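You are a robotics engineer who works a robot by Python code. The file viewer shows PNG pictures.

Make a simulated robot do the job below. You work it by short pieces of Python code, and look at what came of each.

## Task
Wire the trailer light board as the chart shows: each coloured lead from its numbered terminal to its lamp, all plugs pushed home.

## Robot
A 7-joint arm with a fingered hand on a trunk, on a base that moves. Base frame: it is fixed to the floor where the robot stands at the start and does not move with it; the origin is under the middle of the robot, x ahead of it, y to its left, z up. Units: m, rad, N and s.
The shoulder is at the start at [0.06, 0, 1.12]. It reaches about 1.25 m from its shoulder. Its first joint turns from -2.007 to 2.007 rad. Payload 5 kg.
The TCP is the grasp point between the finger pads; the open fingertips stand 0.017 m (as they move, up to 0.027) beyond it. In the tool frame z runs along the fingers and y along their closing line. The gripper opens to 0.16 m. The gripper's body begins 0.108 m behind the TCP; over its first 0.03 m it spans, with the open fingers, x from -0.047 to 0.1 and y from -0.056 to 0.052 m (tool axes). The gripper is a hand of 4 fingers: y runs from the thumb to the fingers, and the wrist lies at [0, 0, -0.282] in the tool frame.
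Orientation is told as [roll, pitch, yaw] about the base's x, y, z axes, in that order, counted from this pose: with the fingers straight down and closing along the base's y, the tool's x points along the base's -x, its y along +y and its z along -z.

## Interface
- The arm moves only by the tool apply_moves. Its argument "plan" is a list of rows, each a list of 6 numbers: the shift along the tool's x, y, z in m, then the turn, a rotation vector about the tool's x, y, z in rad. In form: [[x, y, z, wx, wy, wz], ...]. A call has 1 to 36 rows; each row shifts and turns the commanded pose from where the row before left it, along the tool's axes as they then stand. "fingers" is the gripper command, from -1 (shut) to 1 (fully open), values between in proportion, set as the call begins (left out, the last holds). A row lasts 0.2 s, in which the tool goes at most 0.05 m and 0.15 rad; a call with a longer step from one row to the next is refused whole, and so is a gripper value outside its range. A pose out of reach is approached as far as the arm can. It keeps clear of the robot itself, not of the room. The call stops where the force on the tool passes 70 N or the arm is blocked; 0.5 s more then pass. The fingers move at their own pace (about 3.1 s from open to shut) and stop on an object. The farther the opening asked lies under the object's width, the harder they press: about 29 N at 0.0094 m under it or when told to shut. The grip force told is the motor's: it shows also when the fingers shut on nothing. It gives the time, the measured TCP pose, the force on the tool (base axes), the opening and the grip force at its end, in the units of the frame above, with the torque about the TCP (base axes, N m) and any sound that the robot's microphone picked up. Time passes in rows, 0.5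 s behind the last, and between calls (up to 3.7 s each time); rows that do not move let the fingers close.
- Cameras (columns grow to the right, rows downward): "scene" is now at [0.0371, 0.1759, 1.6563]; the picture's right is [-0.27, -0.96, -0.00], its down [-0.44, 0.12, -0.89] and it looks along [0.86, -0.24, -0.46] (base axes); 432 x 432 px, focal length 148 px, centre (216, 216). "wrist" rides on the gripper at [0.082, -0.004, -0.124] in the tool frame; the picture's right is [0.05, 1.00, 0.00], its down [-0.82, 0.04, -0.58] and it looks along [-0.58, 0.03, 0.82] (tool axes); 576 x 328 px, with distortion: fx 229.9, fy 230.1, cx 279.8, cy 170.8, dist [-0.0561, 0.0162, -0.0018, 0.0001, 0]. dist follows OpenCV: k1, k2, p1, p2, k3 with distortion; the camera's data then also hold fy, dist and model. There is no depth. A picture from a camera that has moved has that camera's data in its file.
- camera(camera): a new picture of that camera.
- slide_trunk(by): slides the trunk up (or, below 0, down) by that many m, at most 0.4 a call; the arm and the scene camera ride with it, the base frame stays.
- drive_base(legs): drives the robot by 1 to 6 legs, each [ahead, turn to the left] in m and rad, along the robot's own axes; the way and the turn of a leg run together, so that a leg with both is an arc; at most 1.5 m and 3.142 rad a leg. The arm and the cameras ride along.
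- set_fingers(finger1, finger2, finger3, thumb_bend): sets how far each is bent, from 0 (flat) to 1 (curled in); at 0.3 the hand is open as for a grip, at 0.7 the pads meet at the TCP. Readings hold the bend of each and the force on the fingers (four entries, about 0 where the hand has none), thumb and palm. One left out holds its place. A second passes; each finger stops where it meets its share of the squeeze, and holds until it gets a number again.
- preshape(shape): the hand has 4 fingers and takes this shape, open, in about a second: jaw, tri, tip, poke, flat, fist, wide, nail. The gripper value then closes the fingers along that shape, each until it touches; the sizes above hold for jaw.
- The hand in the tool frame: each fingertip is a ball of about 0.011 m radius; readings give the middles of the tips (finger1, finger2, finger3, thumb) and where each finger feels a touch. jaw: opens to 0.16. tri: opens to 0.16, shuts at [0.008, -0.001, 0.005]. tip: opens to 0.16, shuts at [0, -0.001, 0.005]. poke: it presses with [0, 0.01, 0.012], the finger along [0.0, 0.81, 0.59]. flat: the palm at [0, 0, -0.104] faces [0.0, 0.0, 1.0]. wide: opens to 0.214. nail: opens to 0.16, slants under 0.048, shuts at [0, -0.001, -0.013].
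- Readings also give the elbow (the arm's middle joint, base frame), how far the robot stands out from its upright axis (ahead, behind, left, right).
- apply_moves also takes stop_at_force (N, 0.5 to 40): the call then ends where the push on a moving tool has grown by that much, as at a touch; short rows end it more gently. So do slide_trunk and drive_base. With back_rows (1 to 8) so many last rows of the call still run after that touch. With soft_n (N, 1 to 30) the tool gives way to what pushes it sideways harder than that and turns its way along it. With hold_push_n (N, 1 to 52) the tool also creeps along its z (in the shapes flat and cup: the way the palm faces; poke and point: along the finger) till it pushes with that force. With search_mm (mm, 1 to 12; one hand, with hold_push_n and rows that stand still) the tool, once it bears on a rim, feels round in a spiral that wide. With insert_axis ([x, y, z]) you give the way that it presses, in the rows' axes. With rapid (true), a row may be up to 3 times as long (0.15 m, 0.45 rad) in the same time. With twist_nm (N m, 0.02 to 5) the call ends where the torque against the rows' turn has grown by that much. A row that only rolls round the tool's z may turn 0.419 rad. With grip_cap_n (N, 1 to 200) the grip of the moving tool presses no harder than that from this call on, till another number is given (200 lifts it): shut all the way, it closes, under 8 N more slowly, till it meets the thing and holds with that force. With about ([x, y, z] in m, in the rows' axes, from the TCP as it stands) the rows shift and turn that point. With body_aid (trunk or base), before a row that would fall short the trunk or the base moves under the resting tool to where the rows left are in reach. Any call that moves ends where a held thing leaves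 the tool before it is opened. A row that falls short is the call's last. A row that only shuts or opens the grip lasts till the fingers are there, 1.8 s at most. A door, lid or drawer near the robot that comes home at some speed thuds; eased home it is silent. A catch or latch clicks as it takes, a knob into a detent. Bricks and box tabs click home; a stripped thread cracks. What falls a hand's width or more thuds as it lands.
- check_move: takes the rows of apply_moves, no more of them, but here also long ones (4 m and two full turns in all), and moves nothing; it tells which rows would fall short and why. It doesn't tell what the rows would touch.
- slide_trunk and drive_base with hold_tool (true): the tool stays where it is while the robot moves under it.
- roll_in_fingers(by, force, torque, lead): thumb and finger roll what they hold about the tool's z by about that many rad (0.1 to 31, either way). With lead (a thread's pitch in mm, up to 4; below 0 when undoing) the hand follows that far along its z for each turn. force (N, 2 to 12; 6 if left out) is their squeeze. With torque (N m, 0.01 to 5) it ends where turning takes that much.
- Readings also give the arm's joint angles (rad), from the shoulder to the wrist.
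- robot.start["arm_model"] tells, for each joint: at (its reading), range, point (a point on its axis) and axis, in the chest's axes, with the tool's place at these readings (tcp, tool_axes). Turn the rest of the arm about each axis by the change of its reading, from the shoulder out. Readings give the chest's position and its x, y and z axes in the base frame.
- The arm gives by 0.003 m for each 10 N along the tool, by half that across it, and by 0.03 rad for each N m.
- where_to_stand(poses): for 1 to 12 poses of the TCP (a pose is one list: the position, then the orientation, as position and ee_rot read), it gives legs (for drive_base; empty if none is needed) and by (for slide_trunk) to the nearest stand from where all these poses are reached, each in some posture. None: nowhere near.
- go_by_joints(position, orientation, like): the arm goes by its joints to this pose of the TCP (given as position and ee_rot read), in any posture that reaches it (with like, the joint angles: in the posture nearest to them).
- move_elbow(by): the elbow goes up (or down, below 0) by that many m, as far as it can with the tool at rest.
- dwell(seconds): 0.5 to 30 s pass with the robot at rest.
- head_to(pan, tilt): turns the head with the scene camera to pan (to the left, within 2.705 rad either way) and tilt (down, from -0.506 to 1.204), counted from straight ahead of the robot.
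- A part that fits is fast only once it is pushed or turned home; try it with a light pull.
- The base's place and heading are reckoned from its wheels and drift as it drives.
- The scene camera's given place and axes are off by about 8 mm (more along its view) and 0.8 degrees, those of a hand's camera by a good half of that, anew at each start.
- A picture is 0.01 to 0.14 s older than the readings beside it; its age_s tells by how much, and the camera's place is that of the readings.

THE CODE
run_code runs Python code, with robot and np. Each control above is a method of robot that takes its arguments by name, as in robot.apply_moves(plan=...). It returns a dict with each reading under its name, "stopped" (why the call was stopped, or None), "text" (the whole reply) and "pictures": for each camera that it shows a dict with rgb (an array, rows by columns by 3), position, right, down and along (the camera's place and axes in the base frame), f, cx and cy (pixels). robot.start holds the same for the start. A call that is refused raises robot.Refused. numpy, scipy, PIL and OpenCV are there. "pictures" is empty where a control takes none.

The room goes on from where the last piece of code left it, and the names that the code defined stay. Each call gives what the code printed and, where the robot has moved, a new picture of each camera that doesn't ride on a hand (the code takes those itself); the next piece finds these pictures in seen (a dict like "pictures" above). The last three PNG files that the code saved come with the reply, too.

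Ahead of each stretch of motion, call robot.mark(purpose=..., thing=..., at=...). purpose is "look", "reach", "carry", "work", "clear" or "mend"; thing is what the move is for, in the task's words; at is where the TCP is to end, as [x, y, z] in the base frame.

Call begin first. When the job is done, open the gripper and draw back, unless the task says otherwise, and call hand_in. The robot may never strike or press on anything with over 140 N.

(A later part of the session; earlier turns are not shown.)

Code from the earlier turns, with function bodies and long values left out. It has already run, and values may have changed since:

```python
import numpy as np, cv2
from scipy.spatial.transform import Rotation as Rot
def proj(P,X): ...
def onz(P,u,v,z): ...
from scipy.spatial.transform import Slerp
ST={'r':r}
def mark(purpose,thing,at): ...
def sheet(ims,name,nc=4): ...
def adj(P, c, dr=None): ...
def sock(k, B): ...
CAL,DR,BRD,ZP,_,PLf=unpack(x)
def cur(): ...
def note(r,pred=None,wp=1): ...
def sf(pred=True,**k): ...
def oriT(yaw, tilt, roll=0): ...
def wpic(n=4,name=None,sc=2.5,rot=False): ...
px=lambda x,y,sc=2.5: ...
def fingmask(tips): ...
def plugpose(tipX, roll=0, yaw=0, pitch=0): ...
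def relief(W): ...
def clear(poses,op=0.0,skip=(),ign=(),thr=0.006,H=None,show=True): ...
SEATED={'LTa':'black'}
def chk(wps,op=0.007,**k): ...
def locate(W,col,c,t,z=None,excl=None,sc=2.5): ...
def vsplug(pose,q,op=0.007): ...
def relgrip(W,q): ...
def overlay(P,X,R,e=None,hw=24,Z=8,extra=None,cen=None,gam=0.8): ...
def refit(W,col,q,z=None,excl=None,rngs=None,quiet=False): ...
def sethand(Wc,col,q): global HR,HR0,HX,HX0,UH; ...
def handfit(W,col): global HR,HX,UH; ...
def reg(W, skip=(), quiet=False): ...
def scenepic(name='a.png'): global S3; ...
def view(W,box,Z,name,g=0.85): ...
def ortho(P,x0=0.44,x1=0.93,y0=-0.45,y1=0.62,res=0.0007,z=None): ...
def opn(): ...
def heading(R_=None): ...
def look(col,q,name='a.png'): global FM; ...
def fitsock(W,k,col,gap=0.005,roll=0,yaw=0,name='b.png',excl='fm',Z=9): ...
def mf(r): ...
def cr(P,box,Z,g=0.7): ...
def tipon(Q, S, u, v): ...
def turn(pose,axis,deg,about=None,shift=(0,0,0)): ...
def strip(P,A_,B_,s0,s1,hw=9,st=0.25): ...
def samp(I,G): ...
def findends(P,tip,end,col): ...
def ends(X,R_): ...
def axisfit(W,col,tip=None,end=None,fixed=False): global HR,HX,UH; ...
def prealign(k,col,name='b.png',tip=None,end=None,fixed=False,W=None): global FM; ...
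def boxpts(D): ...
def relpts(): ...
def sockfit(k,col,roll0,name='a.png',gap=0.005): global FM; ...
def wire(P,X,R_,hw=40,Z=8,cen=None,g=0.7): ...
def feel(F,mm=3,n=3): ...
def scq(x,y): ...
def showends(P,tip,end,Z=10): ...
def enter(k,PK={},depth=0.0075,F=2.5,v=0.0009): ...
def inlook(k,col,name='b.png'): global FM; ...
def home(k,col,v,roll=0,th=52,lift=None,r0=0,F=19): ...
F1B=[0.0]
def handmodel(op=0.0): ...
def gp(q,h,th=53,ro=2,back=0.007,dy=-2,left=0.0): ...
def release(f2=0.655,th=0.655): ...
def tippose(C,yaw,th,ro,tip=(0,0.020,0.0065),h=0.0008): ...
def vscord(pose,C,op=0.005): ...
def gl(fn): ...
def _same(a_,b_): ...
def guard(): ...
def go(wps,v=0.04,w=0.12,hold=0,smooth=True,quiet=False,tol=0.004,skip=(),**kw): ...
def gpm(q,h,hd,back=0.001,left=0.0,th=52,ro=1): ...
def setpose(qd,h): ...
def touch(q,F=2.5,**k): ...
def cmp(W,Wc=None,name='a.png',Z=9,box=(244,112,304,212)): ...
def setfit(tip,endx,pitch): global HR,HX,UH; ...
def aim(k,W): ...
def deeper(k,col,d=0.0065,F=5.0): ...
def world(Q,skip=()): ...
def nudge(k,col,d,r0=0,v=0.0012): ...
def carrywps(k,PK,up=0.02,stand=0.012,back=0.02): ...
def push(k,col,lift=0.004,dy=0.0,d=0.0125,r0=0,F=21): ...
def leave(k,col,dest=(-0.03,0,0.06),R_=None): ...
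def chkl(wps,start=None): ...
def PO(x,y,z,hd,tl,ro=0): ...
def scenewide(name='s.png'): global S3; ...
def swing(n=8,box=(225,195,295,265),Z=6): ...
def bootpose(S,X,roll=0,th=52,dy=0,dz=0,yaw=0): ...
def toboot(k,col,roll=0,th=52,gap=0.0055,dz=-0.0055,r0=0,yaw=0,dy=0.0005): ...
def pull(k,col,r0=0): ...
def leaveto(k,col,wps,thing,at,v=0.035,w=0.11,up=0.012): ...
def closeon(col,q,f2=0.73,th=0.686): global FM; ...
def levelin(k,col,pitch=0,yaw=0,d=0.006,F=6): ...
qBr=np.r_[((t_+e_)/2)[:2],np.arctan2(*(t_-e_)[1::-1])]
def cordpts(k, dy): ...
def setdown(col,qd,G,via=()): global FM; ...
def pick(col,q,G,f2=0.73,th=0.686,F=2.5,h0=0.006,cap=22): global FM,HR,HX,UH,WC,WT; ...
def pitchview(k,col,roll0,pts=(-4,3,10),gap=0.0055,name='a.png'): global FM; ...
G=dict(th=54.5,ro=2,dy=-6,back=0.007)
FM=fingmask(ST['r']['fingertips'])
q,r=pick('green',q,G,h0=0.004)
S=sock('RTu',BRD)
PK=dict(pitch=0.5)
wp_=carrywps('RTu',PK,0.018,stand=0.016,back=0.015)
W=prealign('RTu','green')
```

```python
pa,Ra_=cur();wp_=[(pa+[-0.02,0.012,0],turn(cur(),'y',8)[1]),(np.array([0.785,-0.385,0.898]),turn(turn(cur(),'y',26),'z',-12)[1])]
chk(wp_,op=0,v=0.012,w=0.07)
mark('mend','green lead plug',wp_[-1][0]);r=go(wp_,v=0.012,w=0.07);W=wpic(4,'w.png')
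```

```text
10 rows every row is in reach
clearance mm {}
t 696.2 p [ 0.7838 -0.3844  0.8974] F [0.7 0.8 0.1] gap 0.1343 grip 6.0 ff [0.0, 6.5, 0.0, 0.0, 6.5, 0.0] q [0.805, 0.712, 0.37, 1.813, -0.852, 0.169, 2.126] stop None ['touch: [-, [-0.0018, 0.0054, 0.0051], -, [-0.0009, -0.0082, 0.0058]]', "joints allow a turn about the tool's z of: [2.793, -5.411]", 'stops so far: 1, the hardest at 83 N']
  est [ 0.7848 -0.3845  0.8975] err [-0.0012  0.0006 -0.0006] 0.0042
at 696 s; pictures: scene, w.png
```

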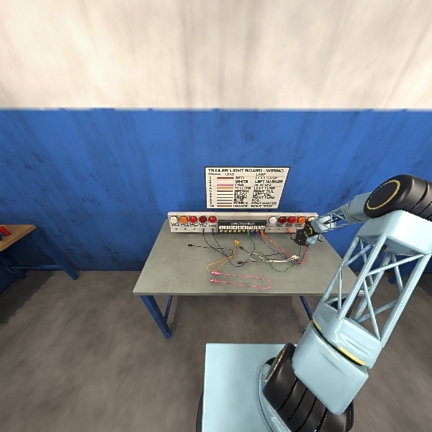

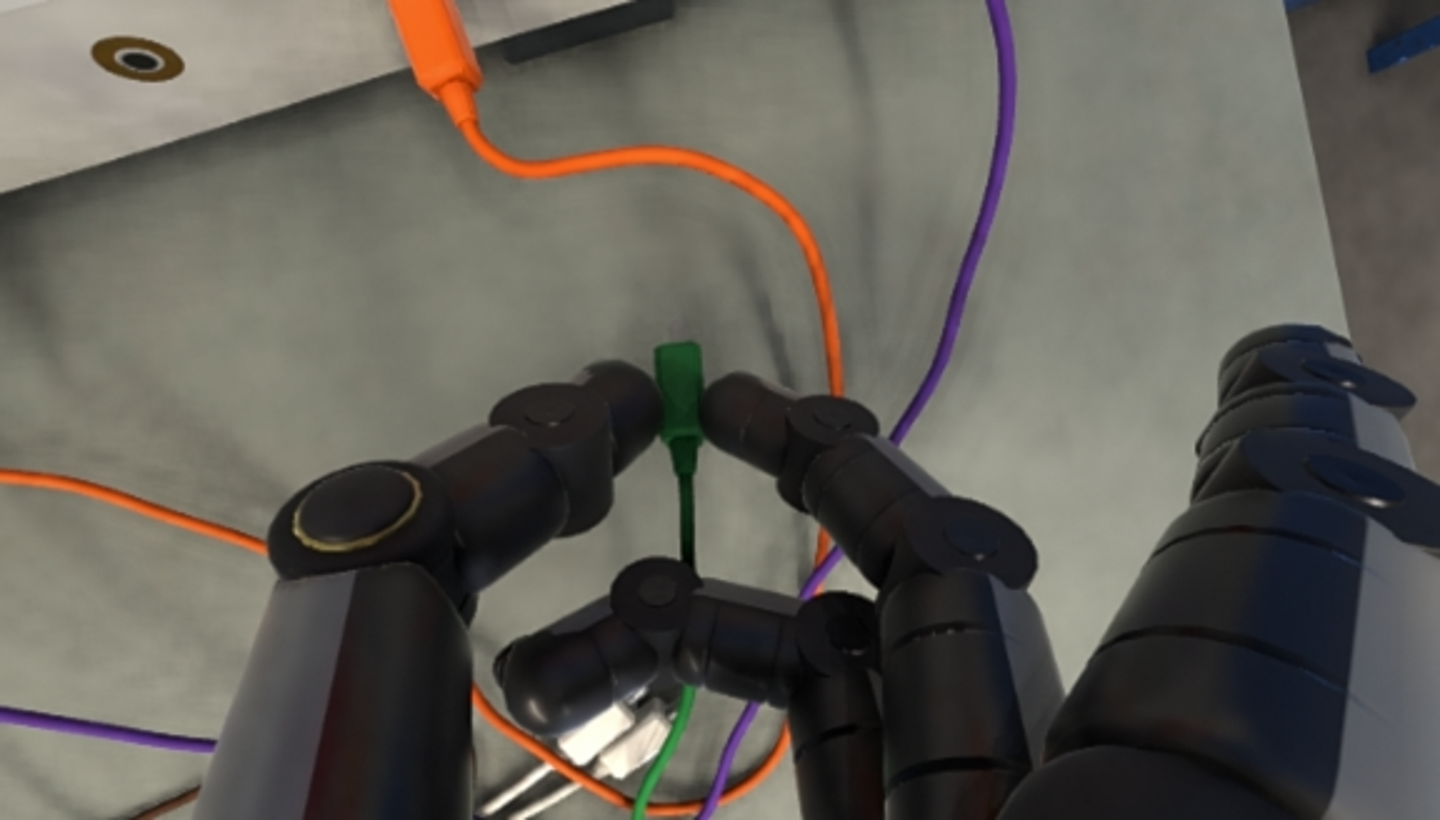

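```python
P=adj(W,CAL)
for z_ in(0.87,0.885,0.9):print(z_,[onz(P,*px(*u_),z_)[:2].round(3) for u_ in((530,170),(650,155),(780,210),(830,320))])
setfit(np.array([270.0,128.7]),273.7,-4)
P_=plugpose(S-[0.012,0,0],**PK);pa,Ra_=cur();sl=Slerp([0,1],Rot.from_matrix([Ra_,P_[1]]))
wp_=[(pa+[0.0,-0.005,0.03],sl(0.35).as_matrix()),(P_[0]+[-0.025,0.005,0.036],sl(0.9).as_matrix()),(P_[0]+[-0.002,0,0.024],P_[1]),P_]
chk(wp_,op=0,v=0.014,w=0.08)
mark('carry','green lead plug to RIGHT TURN',plugpose(S+[0.005,0,0],**PK)[0])
r=go(wp_,v=0.014,w=0.08)
W=prealign('RTu','green');cmp(W)
```

```text
0.87 [array([ 0.868, -0.362]), array([ 0.862, -0.396]), array([ 0.836, -0.429]), array([ 0.801, -0.434])]
0.885 [array([ 0.862, -0.364]), array([ 0.856, -0.395]), array([ 0.833, -0.425]), array([ 0.8 , -0.43])]
0.9 [array([ 0.855, -0.365]), array([ 0.85 , -0.394]), array([ 0.829, -0.421]), array([ 0.8  , -0.425])]
slide,side [-0.6  2.2] yaw -2.7 (array([270. , 128.7]), array([273.7   , 190.5305]))
13 rows every row is in reach
clearance mm {}
t 699.3 p [ 0.8614 -0.4249  0.9048] F [-0.1 -0.5  0.2] gap 0.1342 grip 6.4 ff [0.0, 6.5, 0.1, 0.1, 6.4, 0.0] q [0.836, 0.859, 0.258, 1.751, -0.92, -0.496, 1.972] stop None ['touch: [-, [-0.0013, 0.005, 0.0051], -, [-0.0011, -0.0078, 0.0055]]', "joints allow a turn about the tool's z of: [4.014, -6.283]", 'stops so far: 1, the hardest at 83 N']
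  est [ 0.8618 -0.4246  0.9042] err [-0.0005 -0.0008  0.0006] 0.0071
ends [270.4 126.8] [273.8 189.3] len 62.64 slide,side [0.2 2. ] yaw,pitch [-3.  -2.1]
reg ['RTa', 'RTu'] res 0.07 shift mm [ 1.1 -0.4  0.1]
tip-socket mm [-9.8 -1.6  0.6] yaw,pitch [-0.5  2.4] tilt 59.0
at 699 s; pictures: scene, b.png, a.png
```

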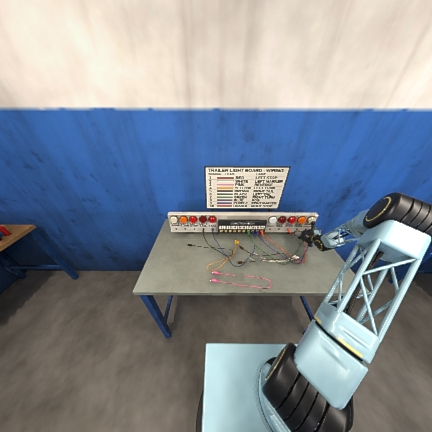

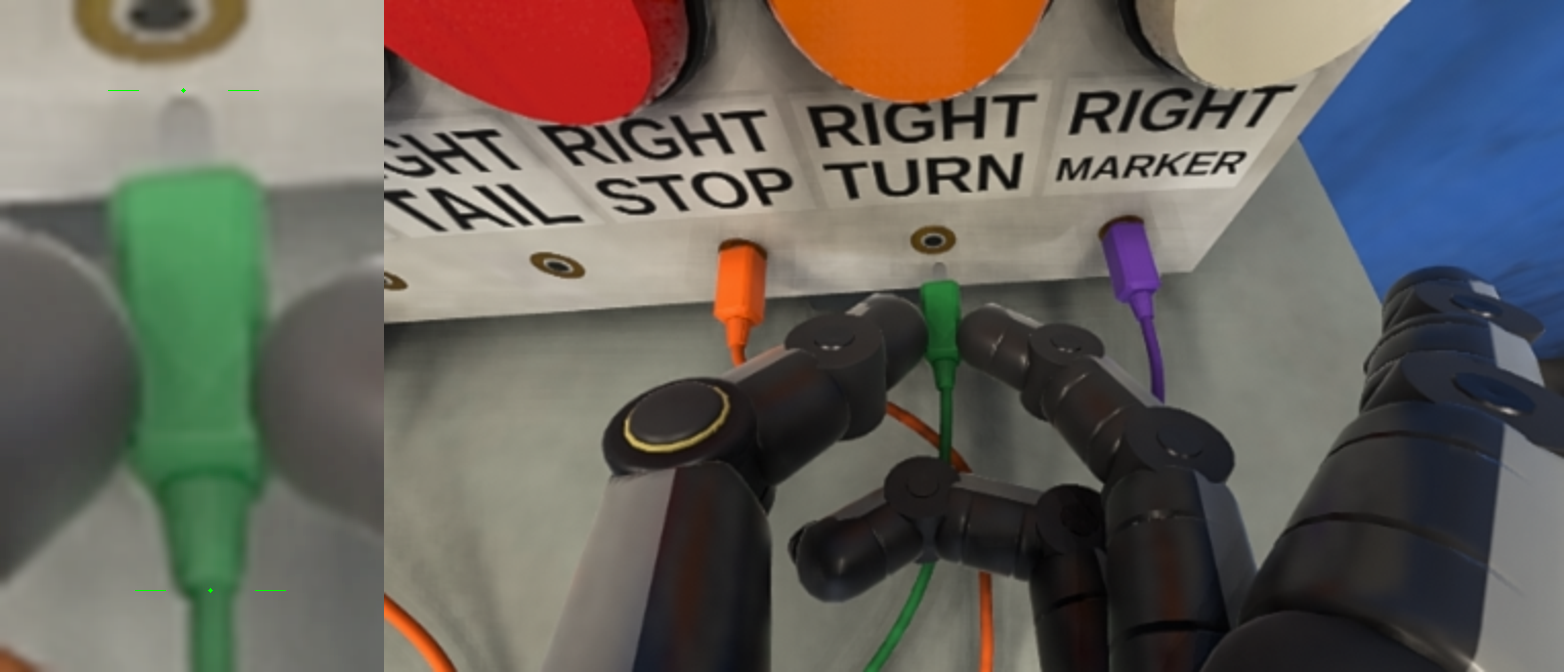

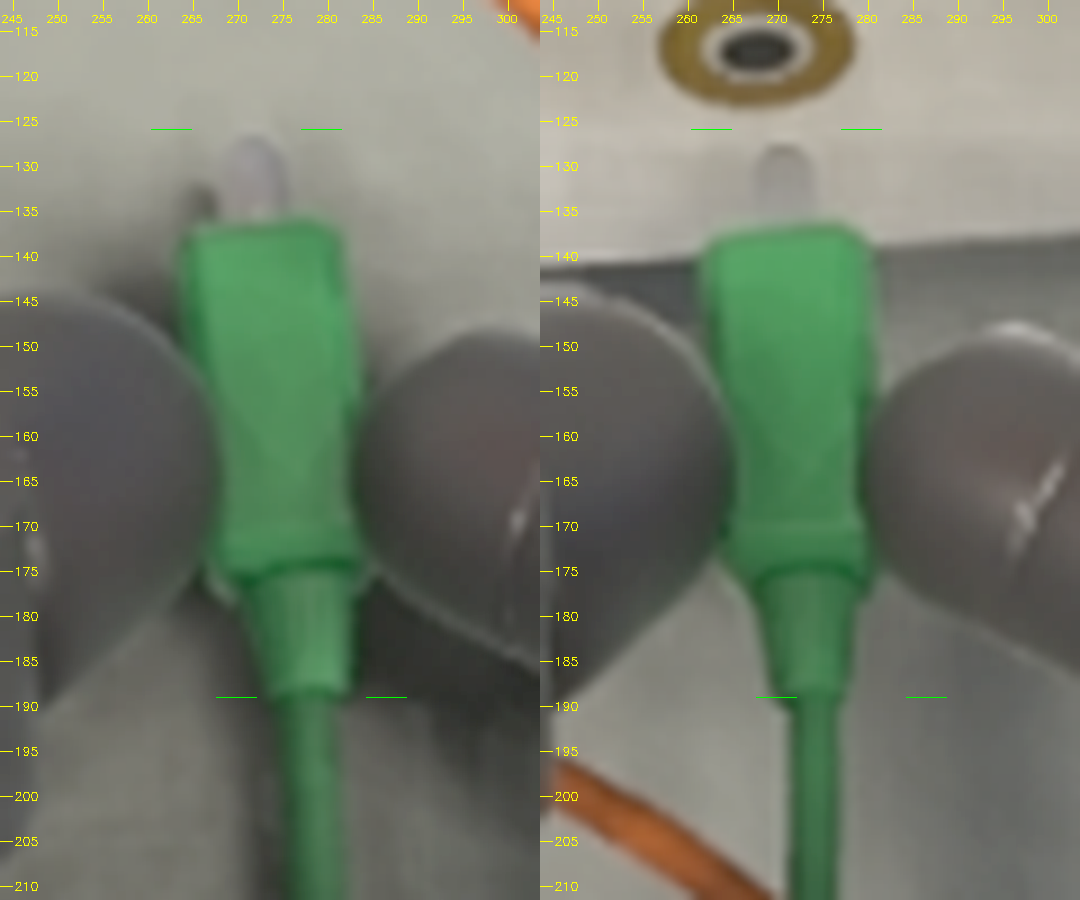

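```python
setfit(np.array([270.5,127.2]),273.8,-2.7);aim('RTu',W)
mark('work','green lead plug into RIGHT TURN',plugpose(S+[0.005,0,0],**PK)[0])
r=enter('RTu',PK,depth=0.0065,F=2.3)
o_=inlook('RTu','green');cmp(o_[0])
```

```text
slide,side [0.1 2. ] yaw -3.1 (array([270.5, 127.2]), array([273.8   , 189.4766]))
reg ['RTa', 'RTu'] res 0.07 shift mm [ 1.1 -0.4  0.1]
tip-socket mm [-10.   -1.6   0.3] yaw,pitch [-0.5  1.8] tilt 59.0
stopped [ 0.  -0.1 -1.2] [0.0, 6.6, 0.0, 0.0, 6.8, 0.0] tip [1.6 0.5 0.8] ['touch: [-, [-0.0008, 0.0051, 0.0056], -, [-0.0004, -0.0072, 0.0059]]']
few rings ['RTa']
RTu gap 8.1 yaw 0.3 pitch 0.4 boot-socket [-44.7  -0.3  -0.3] rigid tip [ 2.7 -0.   0.4] boot moved px [0.3 0.1] rings 1
at 702 s; pictures: scene, b.png, a.png
```

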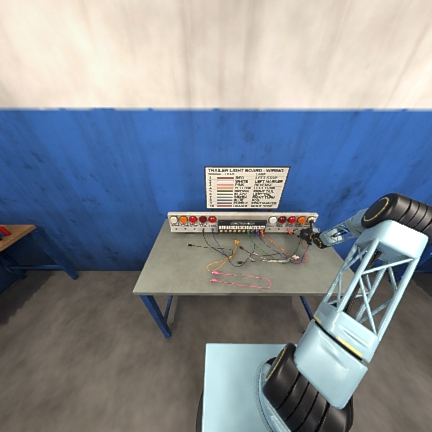

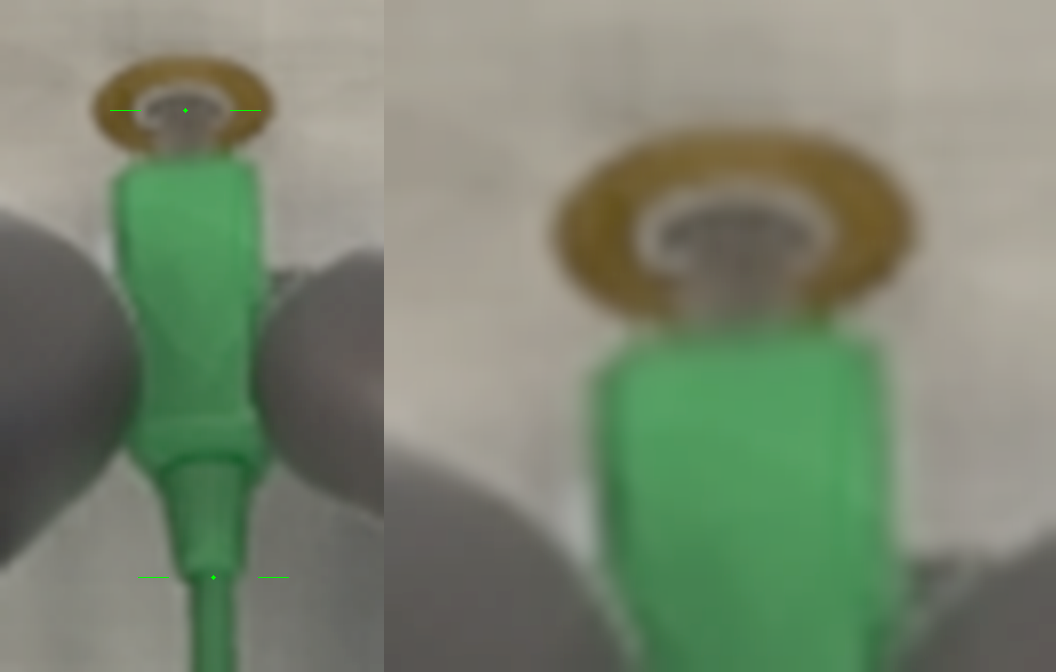

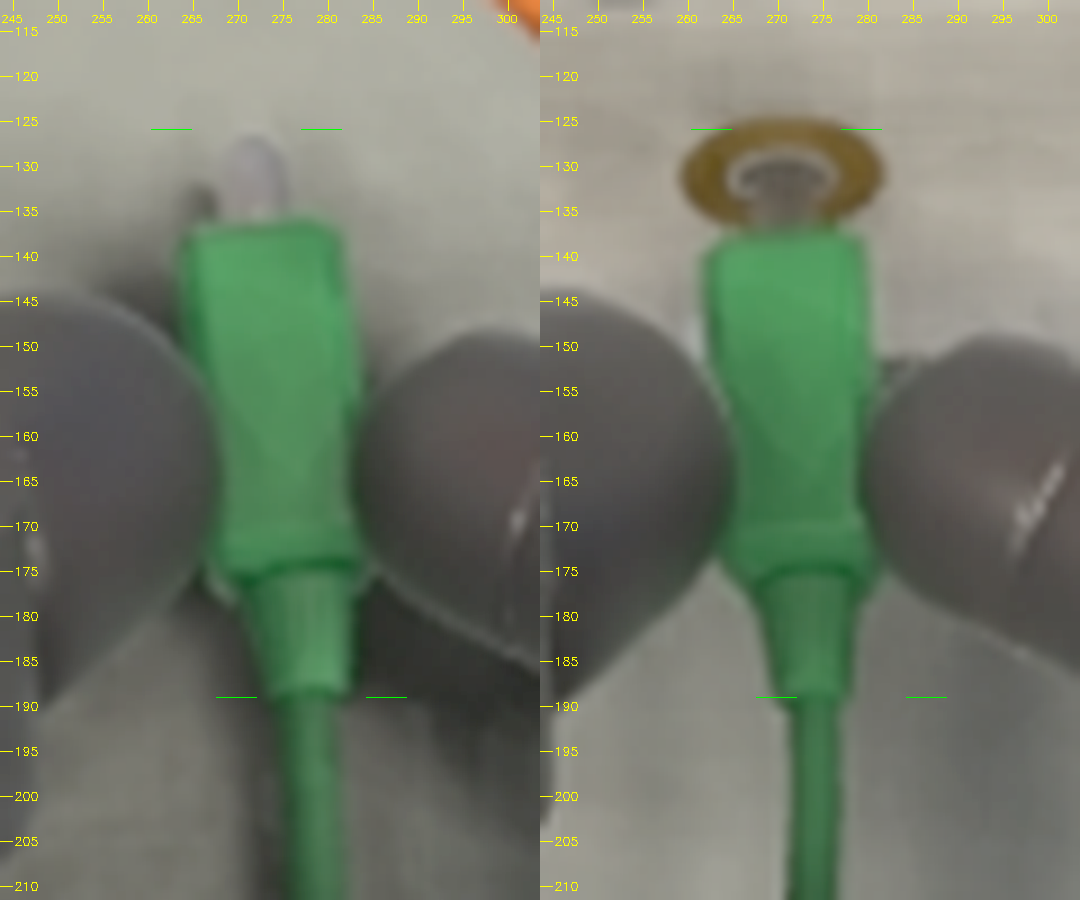

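```python
r,gap=levelin('RTu','green',-1.0,0,0.0058,4.8)
```

```text
stopped [-0.5 -1.1  0.6] [0.0, 6.7, 0.0, 0.1, 6.5, 0.0] ['touch: [-, [-0.001, 0.0045, 0.0054], -, [-0.0004, -0.0076, 0.0062]]']
few rings ['RTa']
RTu gap 6.3 yaw 0.3 pitch 1.7 boot-socket [-42.9  -0.3  -1.2] rigid tip [ 4.8  0.1 -0. ] boot moved px [0.5 0.5] rings 1
at 704 s; pictures: scene, b.png
```

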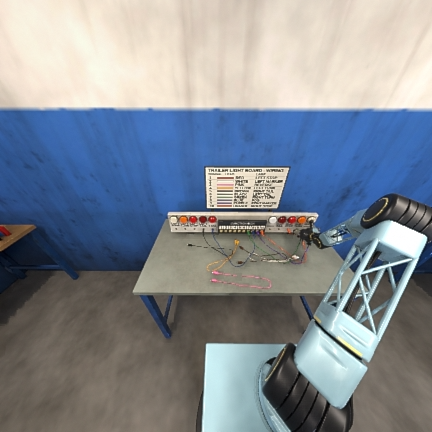

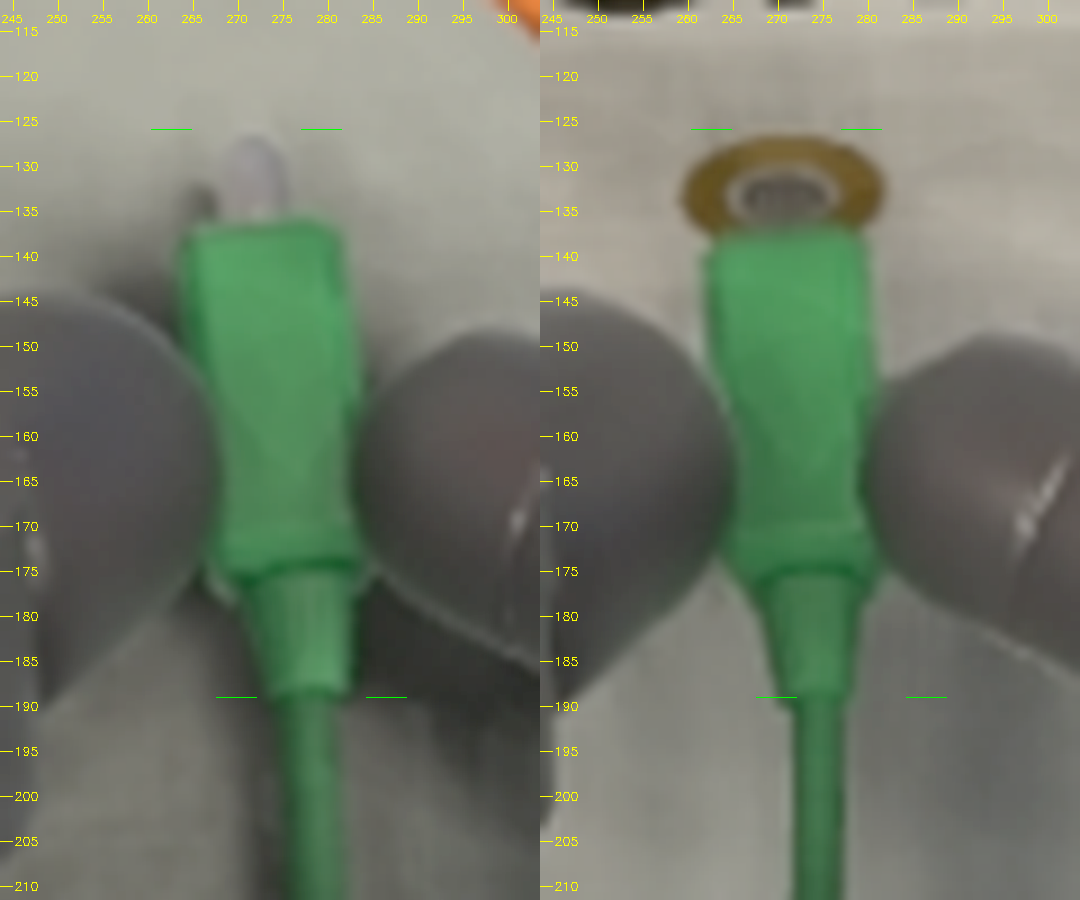

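```python
v=toboot('RTu','green',roll=0,gap=0.0063,dz=-0.004,r0=0,yaw=-1)
```

```text
[ 0.3  0.4 -0.4] [0.0, 0.0, 0.0, 0.0, 0.1, 0.0] 0.66 0.65
few rings ['RTa']
RTu gap 5.6 yaw,pitch,roll [-1.   0.6 -6.7] side 0.3 rms 0.09 dil -0.14 PC-S [-40.1   0.5  -3.2] rings 1
at 707 s; pictures: scene, a.png
```

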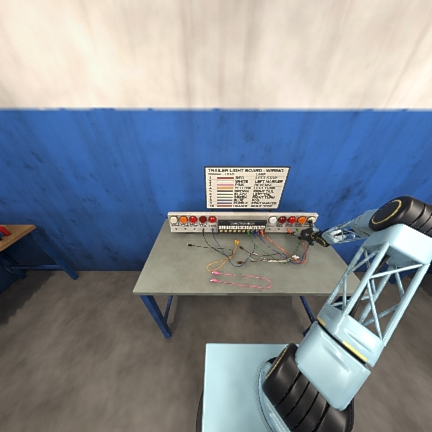

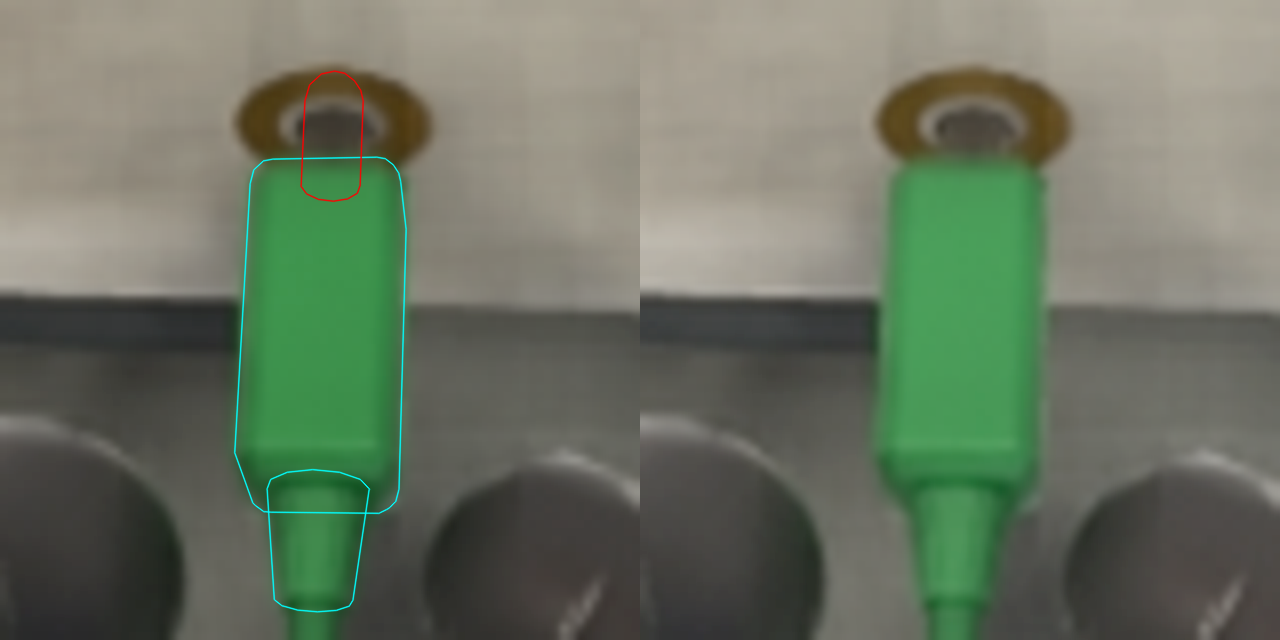

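```python
r=sf(finger2=0.745,thumb_bend=0.70)
mark('work','green lead plug home in RIGHT TURN',cur()[0]+[0.007,0,0.001])
r,v,snap=push('RTu','green',lift=0.001,dy=0.0,r0=-5,d=0.0135)
if snap:r,v=pull('RTu','green',-5);SEATED['RTu']='green'
scenepic('s.png')
```

```text
t 707.6 p [ 0.8637 -0.4214  0.8946] F [-0.9  0.1 -0.4] gap 0.1298 grip 9.3 ff [0.1, 8.6, 0.1, 0.0, 9.1, 0.1] q [0.888, 0.876, 0.351, 1.686, -1.234, -0.319, 2.157] stop None ['mean force: [-0.39, -0.89, 0.15]', 'touch: [-, [0.0059, 0.0036, 0.0117], -, [0.0043, -0.0078, 0.0088]]', 'stops so far: 1, the hardest at 83 N']
   [[0.0295, 0.126, -0.017], [0.0002, 0.0076, 0.0022], [-0.0295, -0.0262, -0.0535], [-0.0003, -0.0125, 0.0051]] [0.0, 0.72, 1.0, 0.36]
SNAP [-19.   -0.2  -0.1] [0.0, 13.9, 0.2, 0.0, 16.9, 0.0] False ['touch: [-, [0.0044, 0.0032, 0.0096], -, [0.0042, -0.0096, 0.0095]]', 'heard: snap']
few rings ['RTa']
RTu gap 0.3 yaw,pitch,roll [-2.  -5.9  0.7] side -0.2 rms 0.08 dil 0.34 PC-S [-35.   -2.   -3.8] rings 1
pull [ 2.1 -1.7 -0.4] [0.0, 5.6, 0.0, 0.0, 3.6, 0.1] []
few rings ['RTa']
RTu gap 0.5 yaw,pitch,roll [-5.1 -6.  -1.1] side 0.6 rms 0.09 dil 0.24 PC-S [-36.2   0.9  -3.5] rings 1
at 711 s; pictures: scene, a.png, s.png
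```

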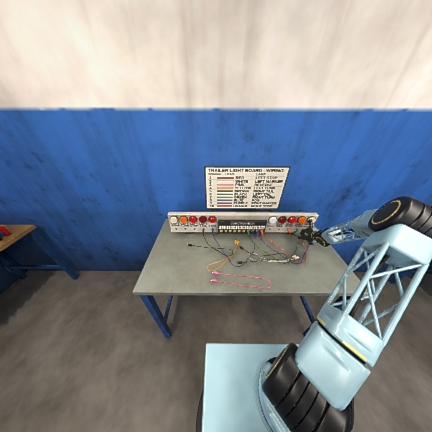

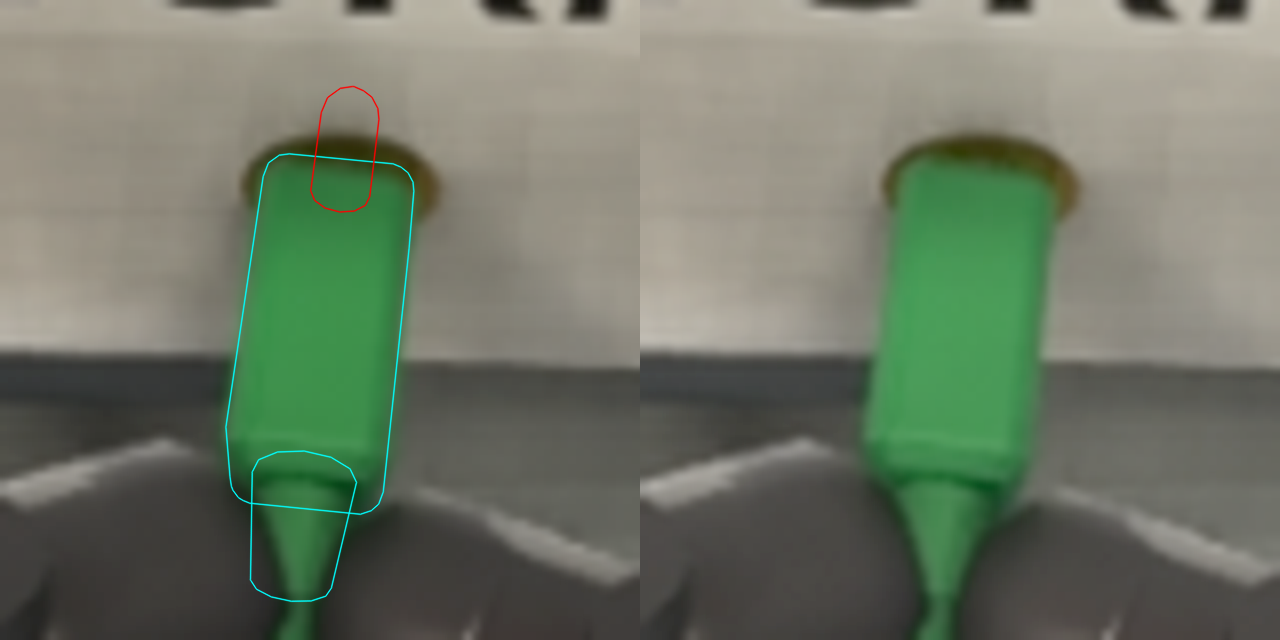

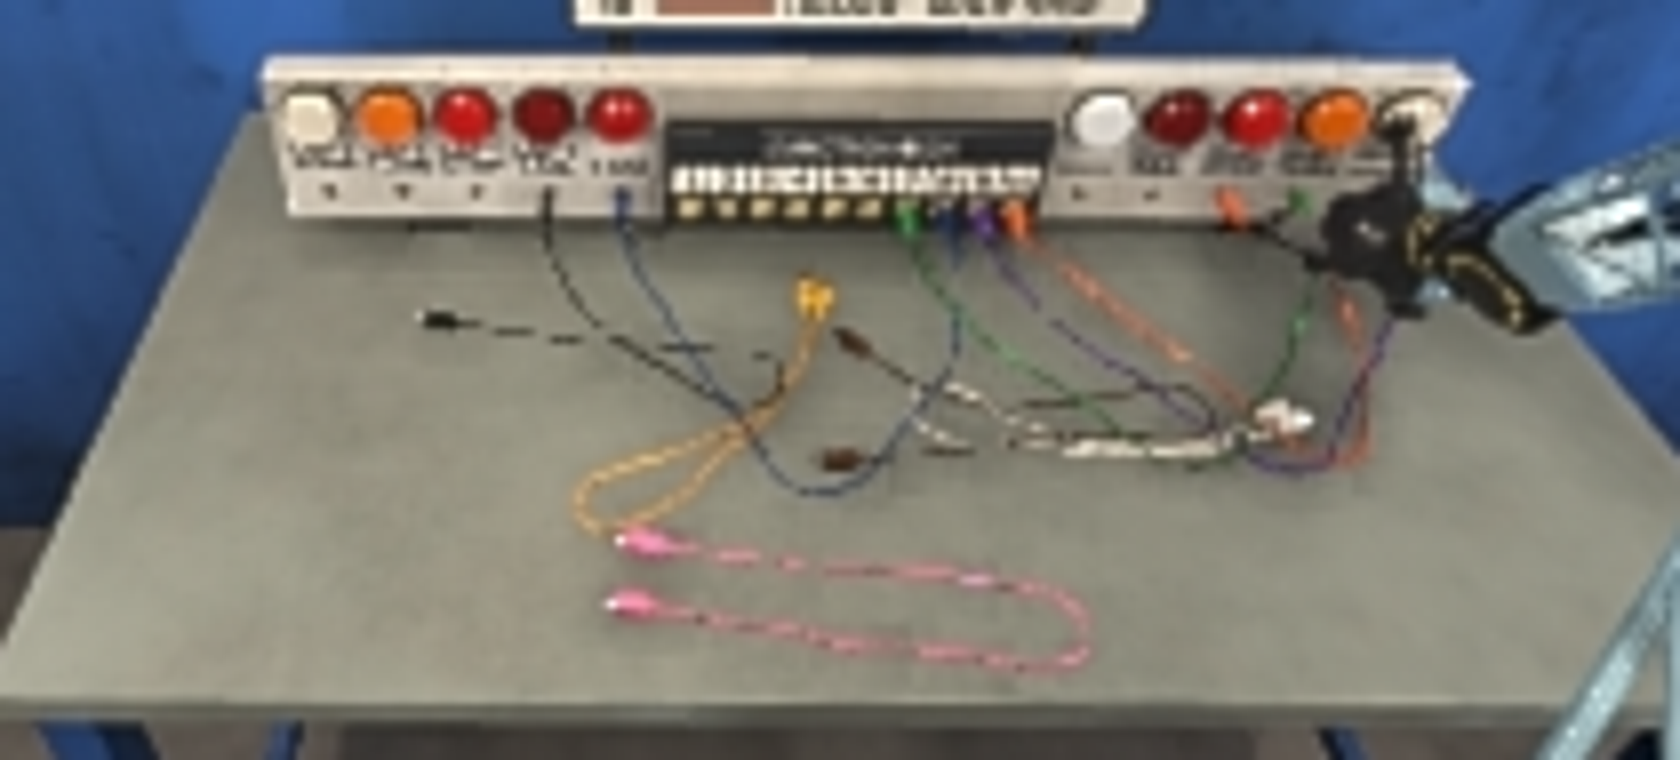

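```python
q=qBr.copy();G=dict(th=54,ro=2,dy=-6,back=0.006)
P_=gp(q,0.06,**G);pa,Ra_=cur()
wp_=[(np.array([0.80,-0.33,0.975]),oriT(5,53,0)),(np.array([0.755,-0.10,0.975]),oriT(28,54,1)),P_]
chkl([(pa+[-0.02,0,0.03],Ra_)]+wp_+[gp(q,0,**G)])
def leaveto(k,col,wps,thing,at,v=0.04,w=0.11,up=0.012,f1=None):
    pa,Ra_=cur();mark('clear',col+' lead plug in '+k,pa+[-0.02,0,0.035]);r=release(0.65,0.65)
    go([(pa+[-0.006,0.001,up],Ra_),(pa+[-0.022,0,0.038],Ra_)],v=0.02,tol=0.008,skip=(k,),quiet=True,grip_cap_n=22,smooth=False)
    mark('reach',thing,at)
    if f1 is not None:
        r=robot.set_fingers(finger1=f1);note(r,cur(),3);F1B[0]=f1
    return go(wps,v=v,w=w)
leaveto('RTu','green',wp_,'brown lead plug',gp(q,0,**G)[0],f1=0.5);W=wpic(4,'w.png');print(ST['r']['fingertips'])
```

```text
every row is in reach
t 717.9 p [0.7527 0.0103 0.9173] F [ 0.9 -0.1  0.1] gap 0.0658 grip 0.1 ff [0.0, 0.1, 0.0, 0.1, 0.0, 0.1] q [0.681, 0.67, 0.499, 2.206, -1.131, -0.518, 1.794] stop None ["joints allow a turn about the tool's z of: [4.189, -5.061]", 'stops so far: 1, the hardest at 83 N']
  est [0.7538 0.0103 0.9172] err [-0.0018 -0.0001  0.0001] 0.007
[[0.0301, 0.05, 0.0067], [0.0008, 0.0205, 0.0054], [-0.0295, -0.0262, -0.0535], [-0.0006, -0.0238, 0.0036]]
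at 718 s; pictures: scene, w.png
```

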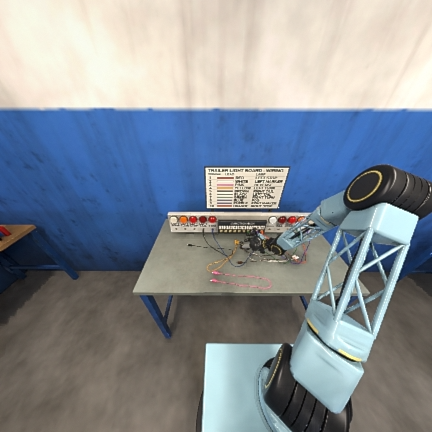

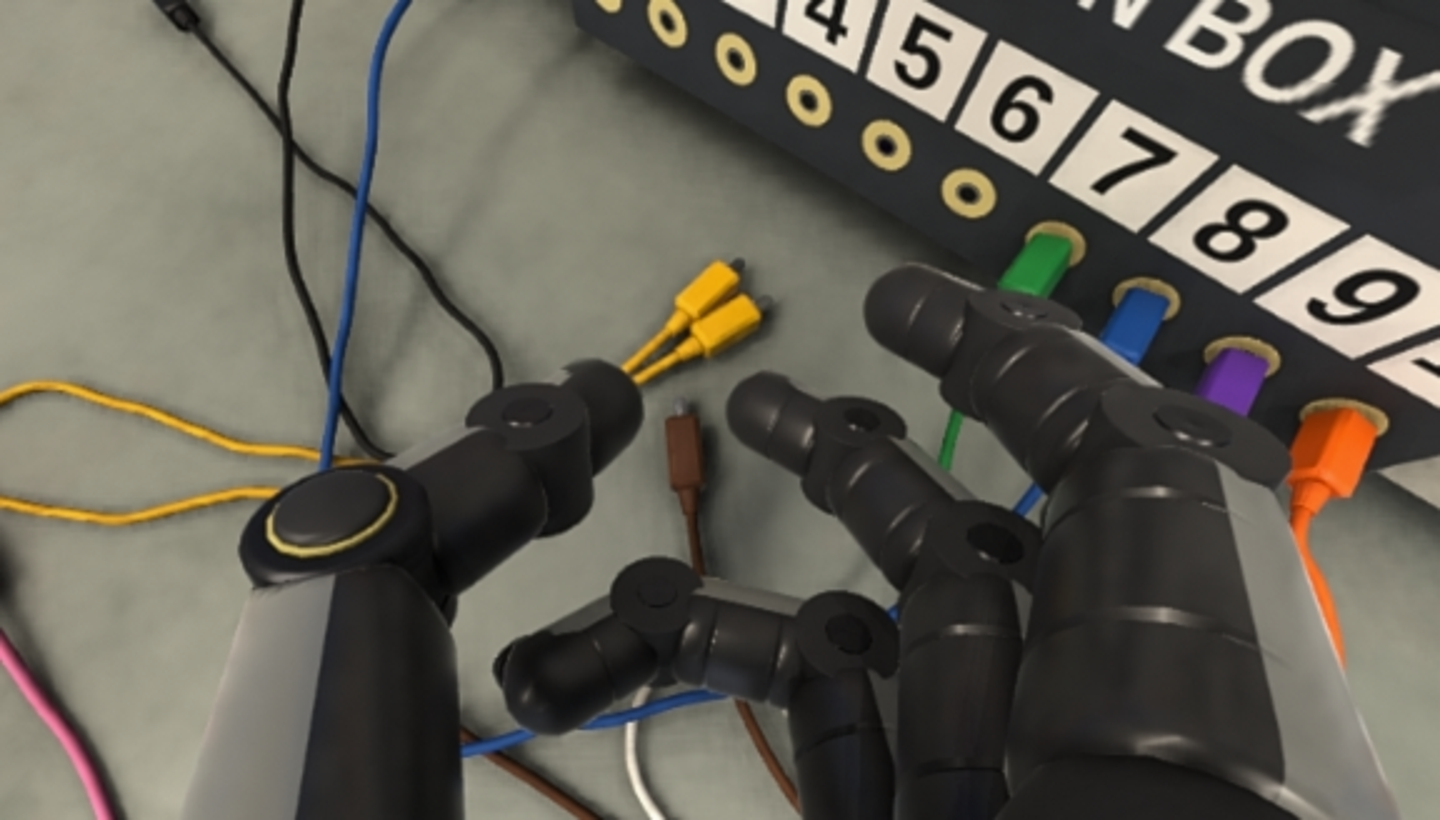

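```python
FM=fingmask(ST['r']['fingertips']);W=wpic(4,'w.png');q,im=locate(W,'brown',(685,452),(682,402),excl=FM);sheet([im],'a.png');relgrip(W,q);scenepic('s.png')
print(vsplug(gp(q,0.0,**G),q))
```

```text
brown [0.7635 0.0204] 43.9 rms 0.1 dil 0.02
pinch: ahead, left, above table mm [-9.1  0.6 73.5] hand yaw -7.4
{'f2': 5.2, 'th': 4.0}
at 718 s; pictures: w.png, a.png, s.png
```

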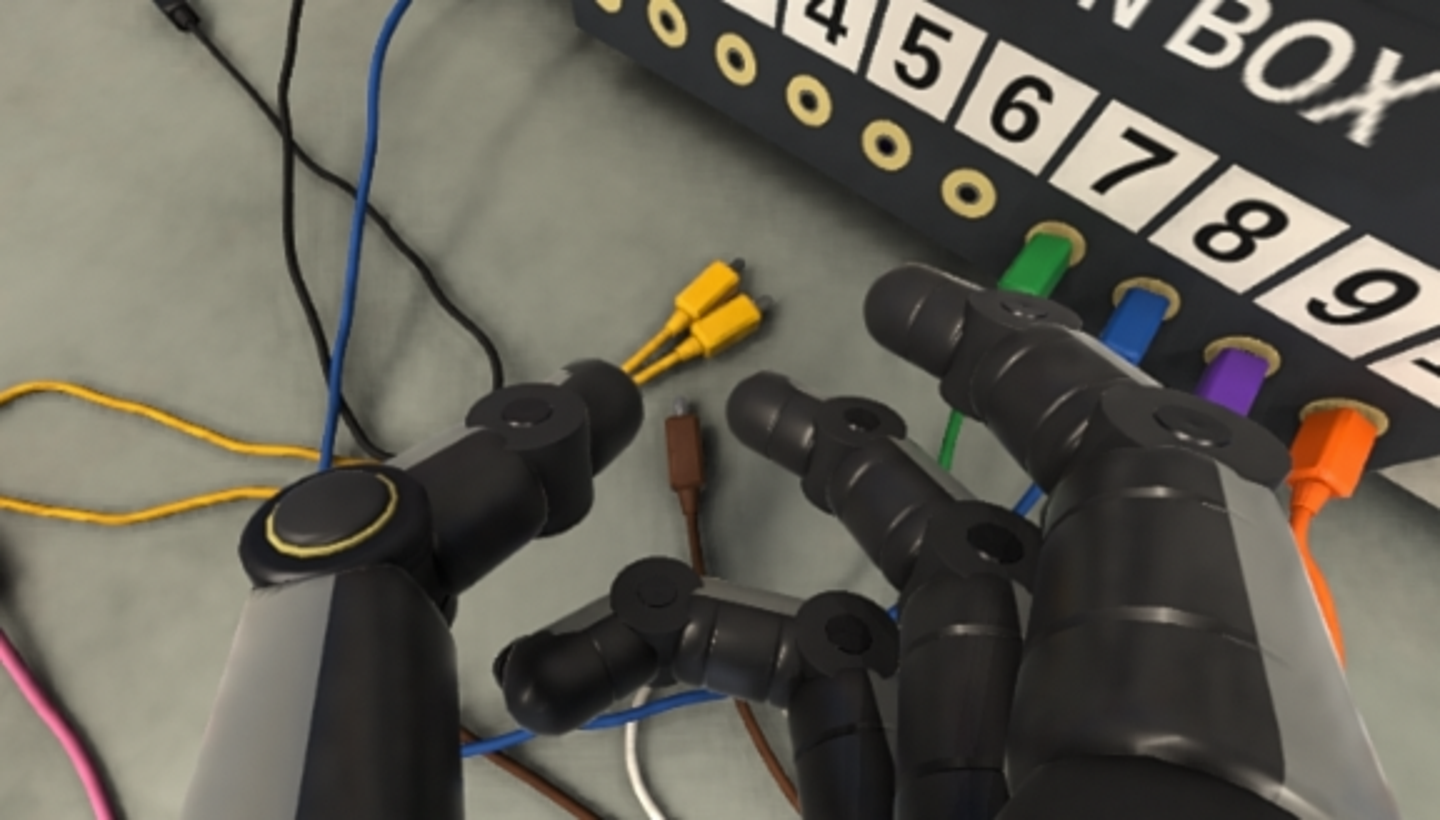

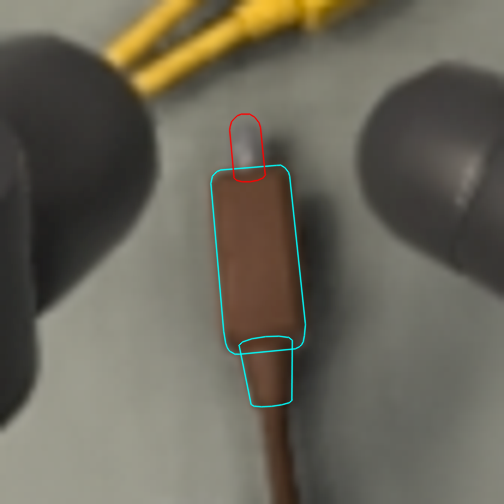

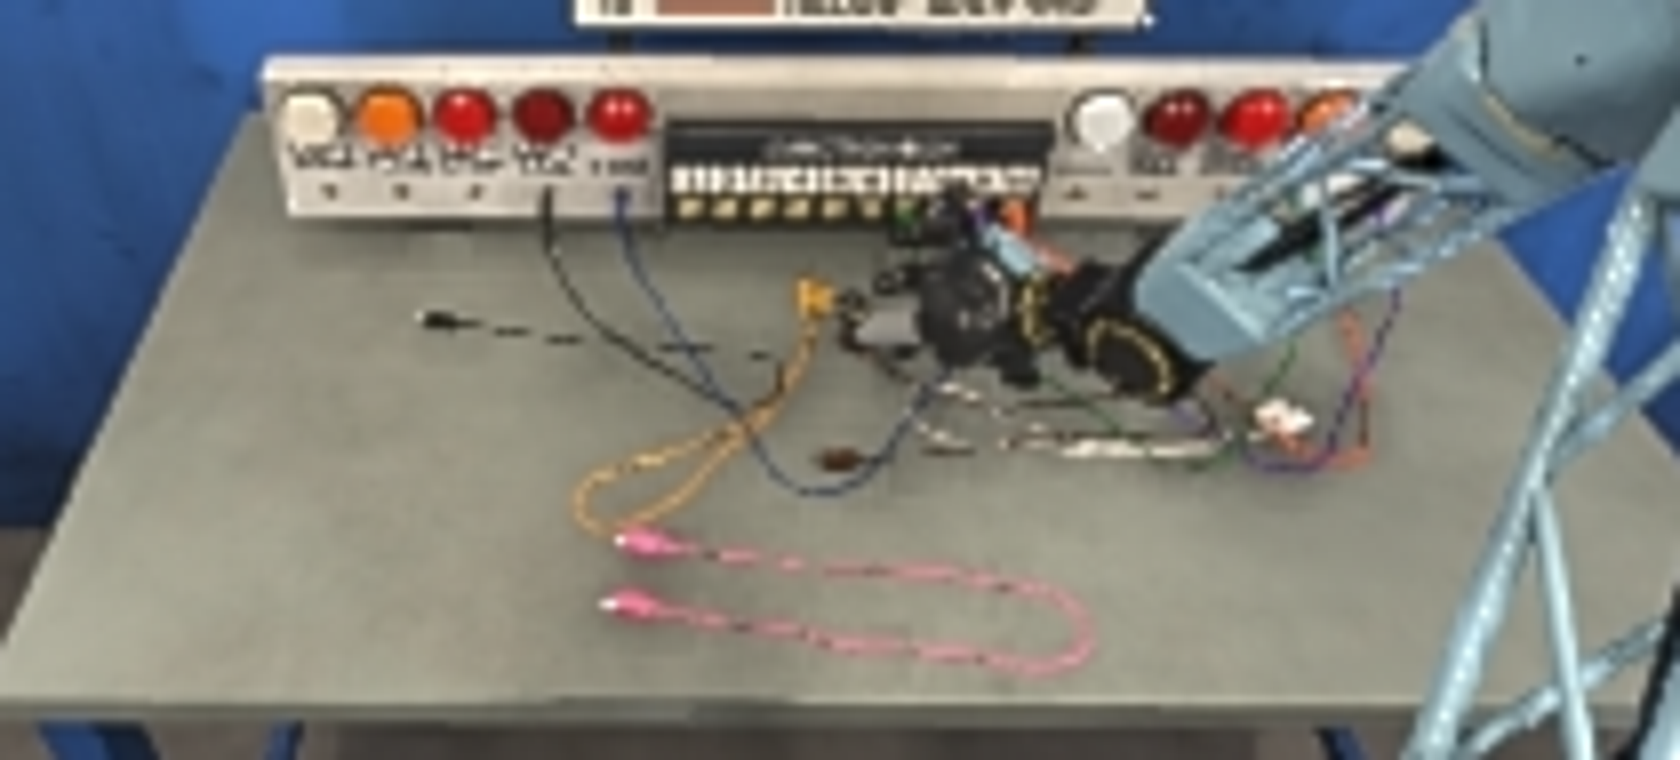

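```python
mark('reach','brown lead plug',gp(q,0,**G)[0])
go([gp(q,0.026,**G)],v=0.02,quiet=True);W,q=look('brown',q)
print(vsplug(gp(q,0.0,**G),q));clear([gp(q,0,**G)],0.005,thr=0.03)
```

```text
brown [0.7628 0.0204] 43.7 rms 0.12 dil 0.03
pinch: ahead, left, above table mm [-6.2 -0.  39.8] hand yaw -5.5
{'f2': 5.2, 'th': 4.0}
clearance mm {'f1/table': (22.6, 0), 'f1/plugs': (20.2, 0), 'f2/table': (0.6, 0), 'f3/table': (4.0, 0), 'th/table': (0.2, 0)}
at 719 s; pictures: scene, a.png
```

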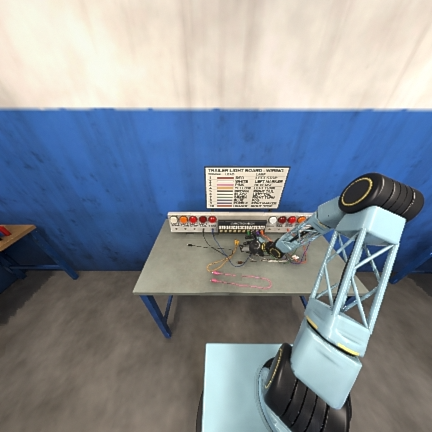

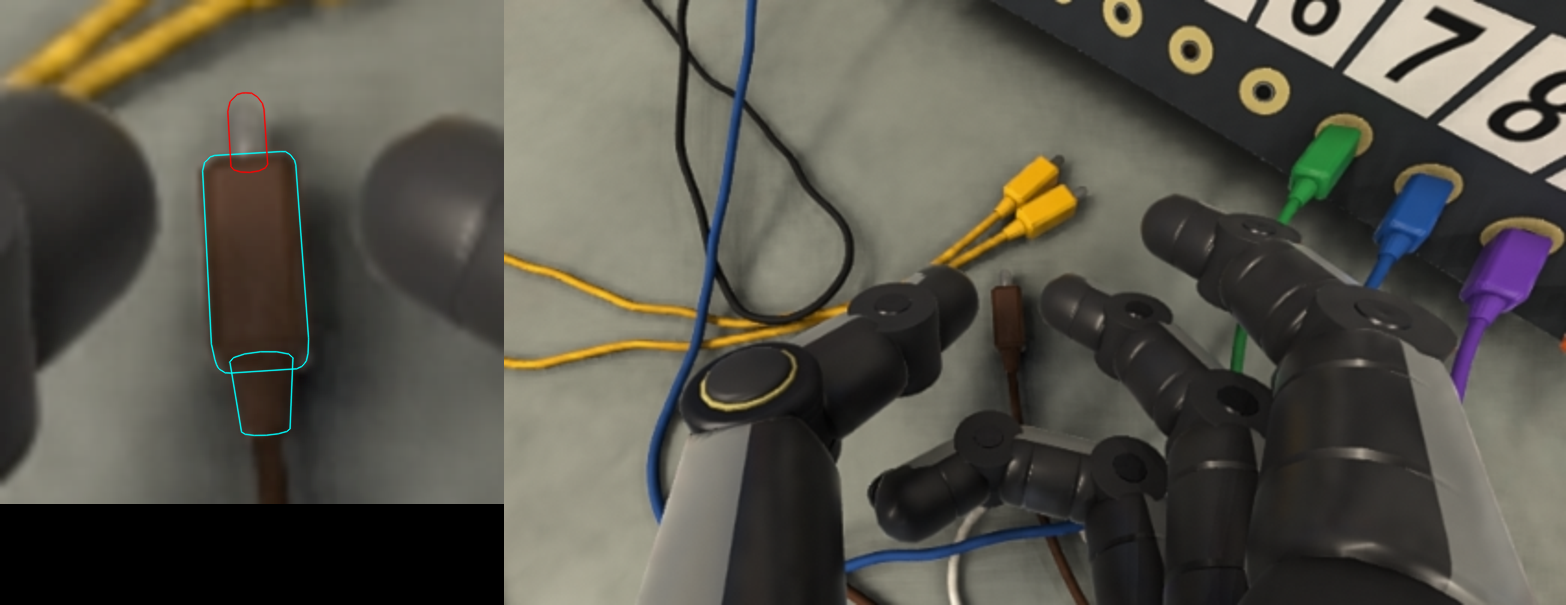

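```python
for dy_ in(-0.01,-0.03,-0.05):print(dy_,vscord(gp(q,0,**G),cordpts('7',dy_)),vscord(cur(),cordpts('7',dy_)))
Pq=adj(W,CAL)
for dy_ in(-0.01,-0.03,-0.05):print(dy_,(proj(Pq,cordpts('7',dy_))*1.844+[504,0]).round()[[0,2,4,6,8,10]].tolist())
```

```text
-0.01 {'f1': 1.4, 'f2': 9.3, 'f3': 20.3} {'f1': 20.8, 'f2': 24.7, 'f3': 38.5}
-0.03 {'f1': 5.8, 'f2': 16.9, 'f3': 26.7} {'f1': 22.0, 'f2': 30.7, 'f3': 41.4}
-0.05 {'f1': 9.1, 'f2': 24.1, 'f3': 38.3} {'f1': 23.3, 'f2': 35.2, 'f3': 47.5}
-0.01 [[1294.0, 209.0], [1268.0, 246.0], [1240.0, 287.0], [1211.0, 330.0], [1183.0, 371.0], [1156.0, 410.0]]
-0.03 [[1294.0, 209.0], [1272.0, 248.0], [1250.0, 295.0], [1229.0, 343.0], [1210.0, 391.0], [1192.0, 438.0]]
-0.05 [[1294.0, 209.0], [1276.0, 251.0], [1261.0, 302.0], [1248.0, 356.0], [1238.0, 412.0], [1229.0, 467.0]]
at 719 s; pictures: none, as the robot has not moved
```

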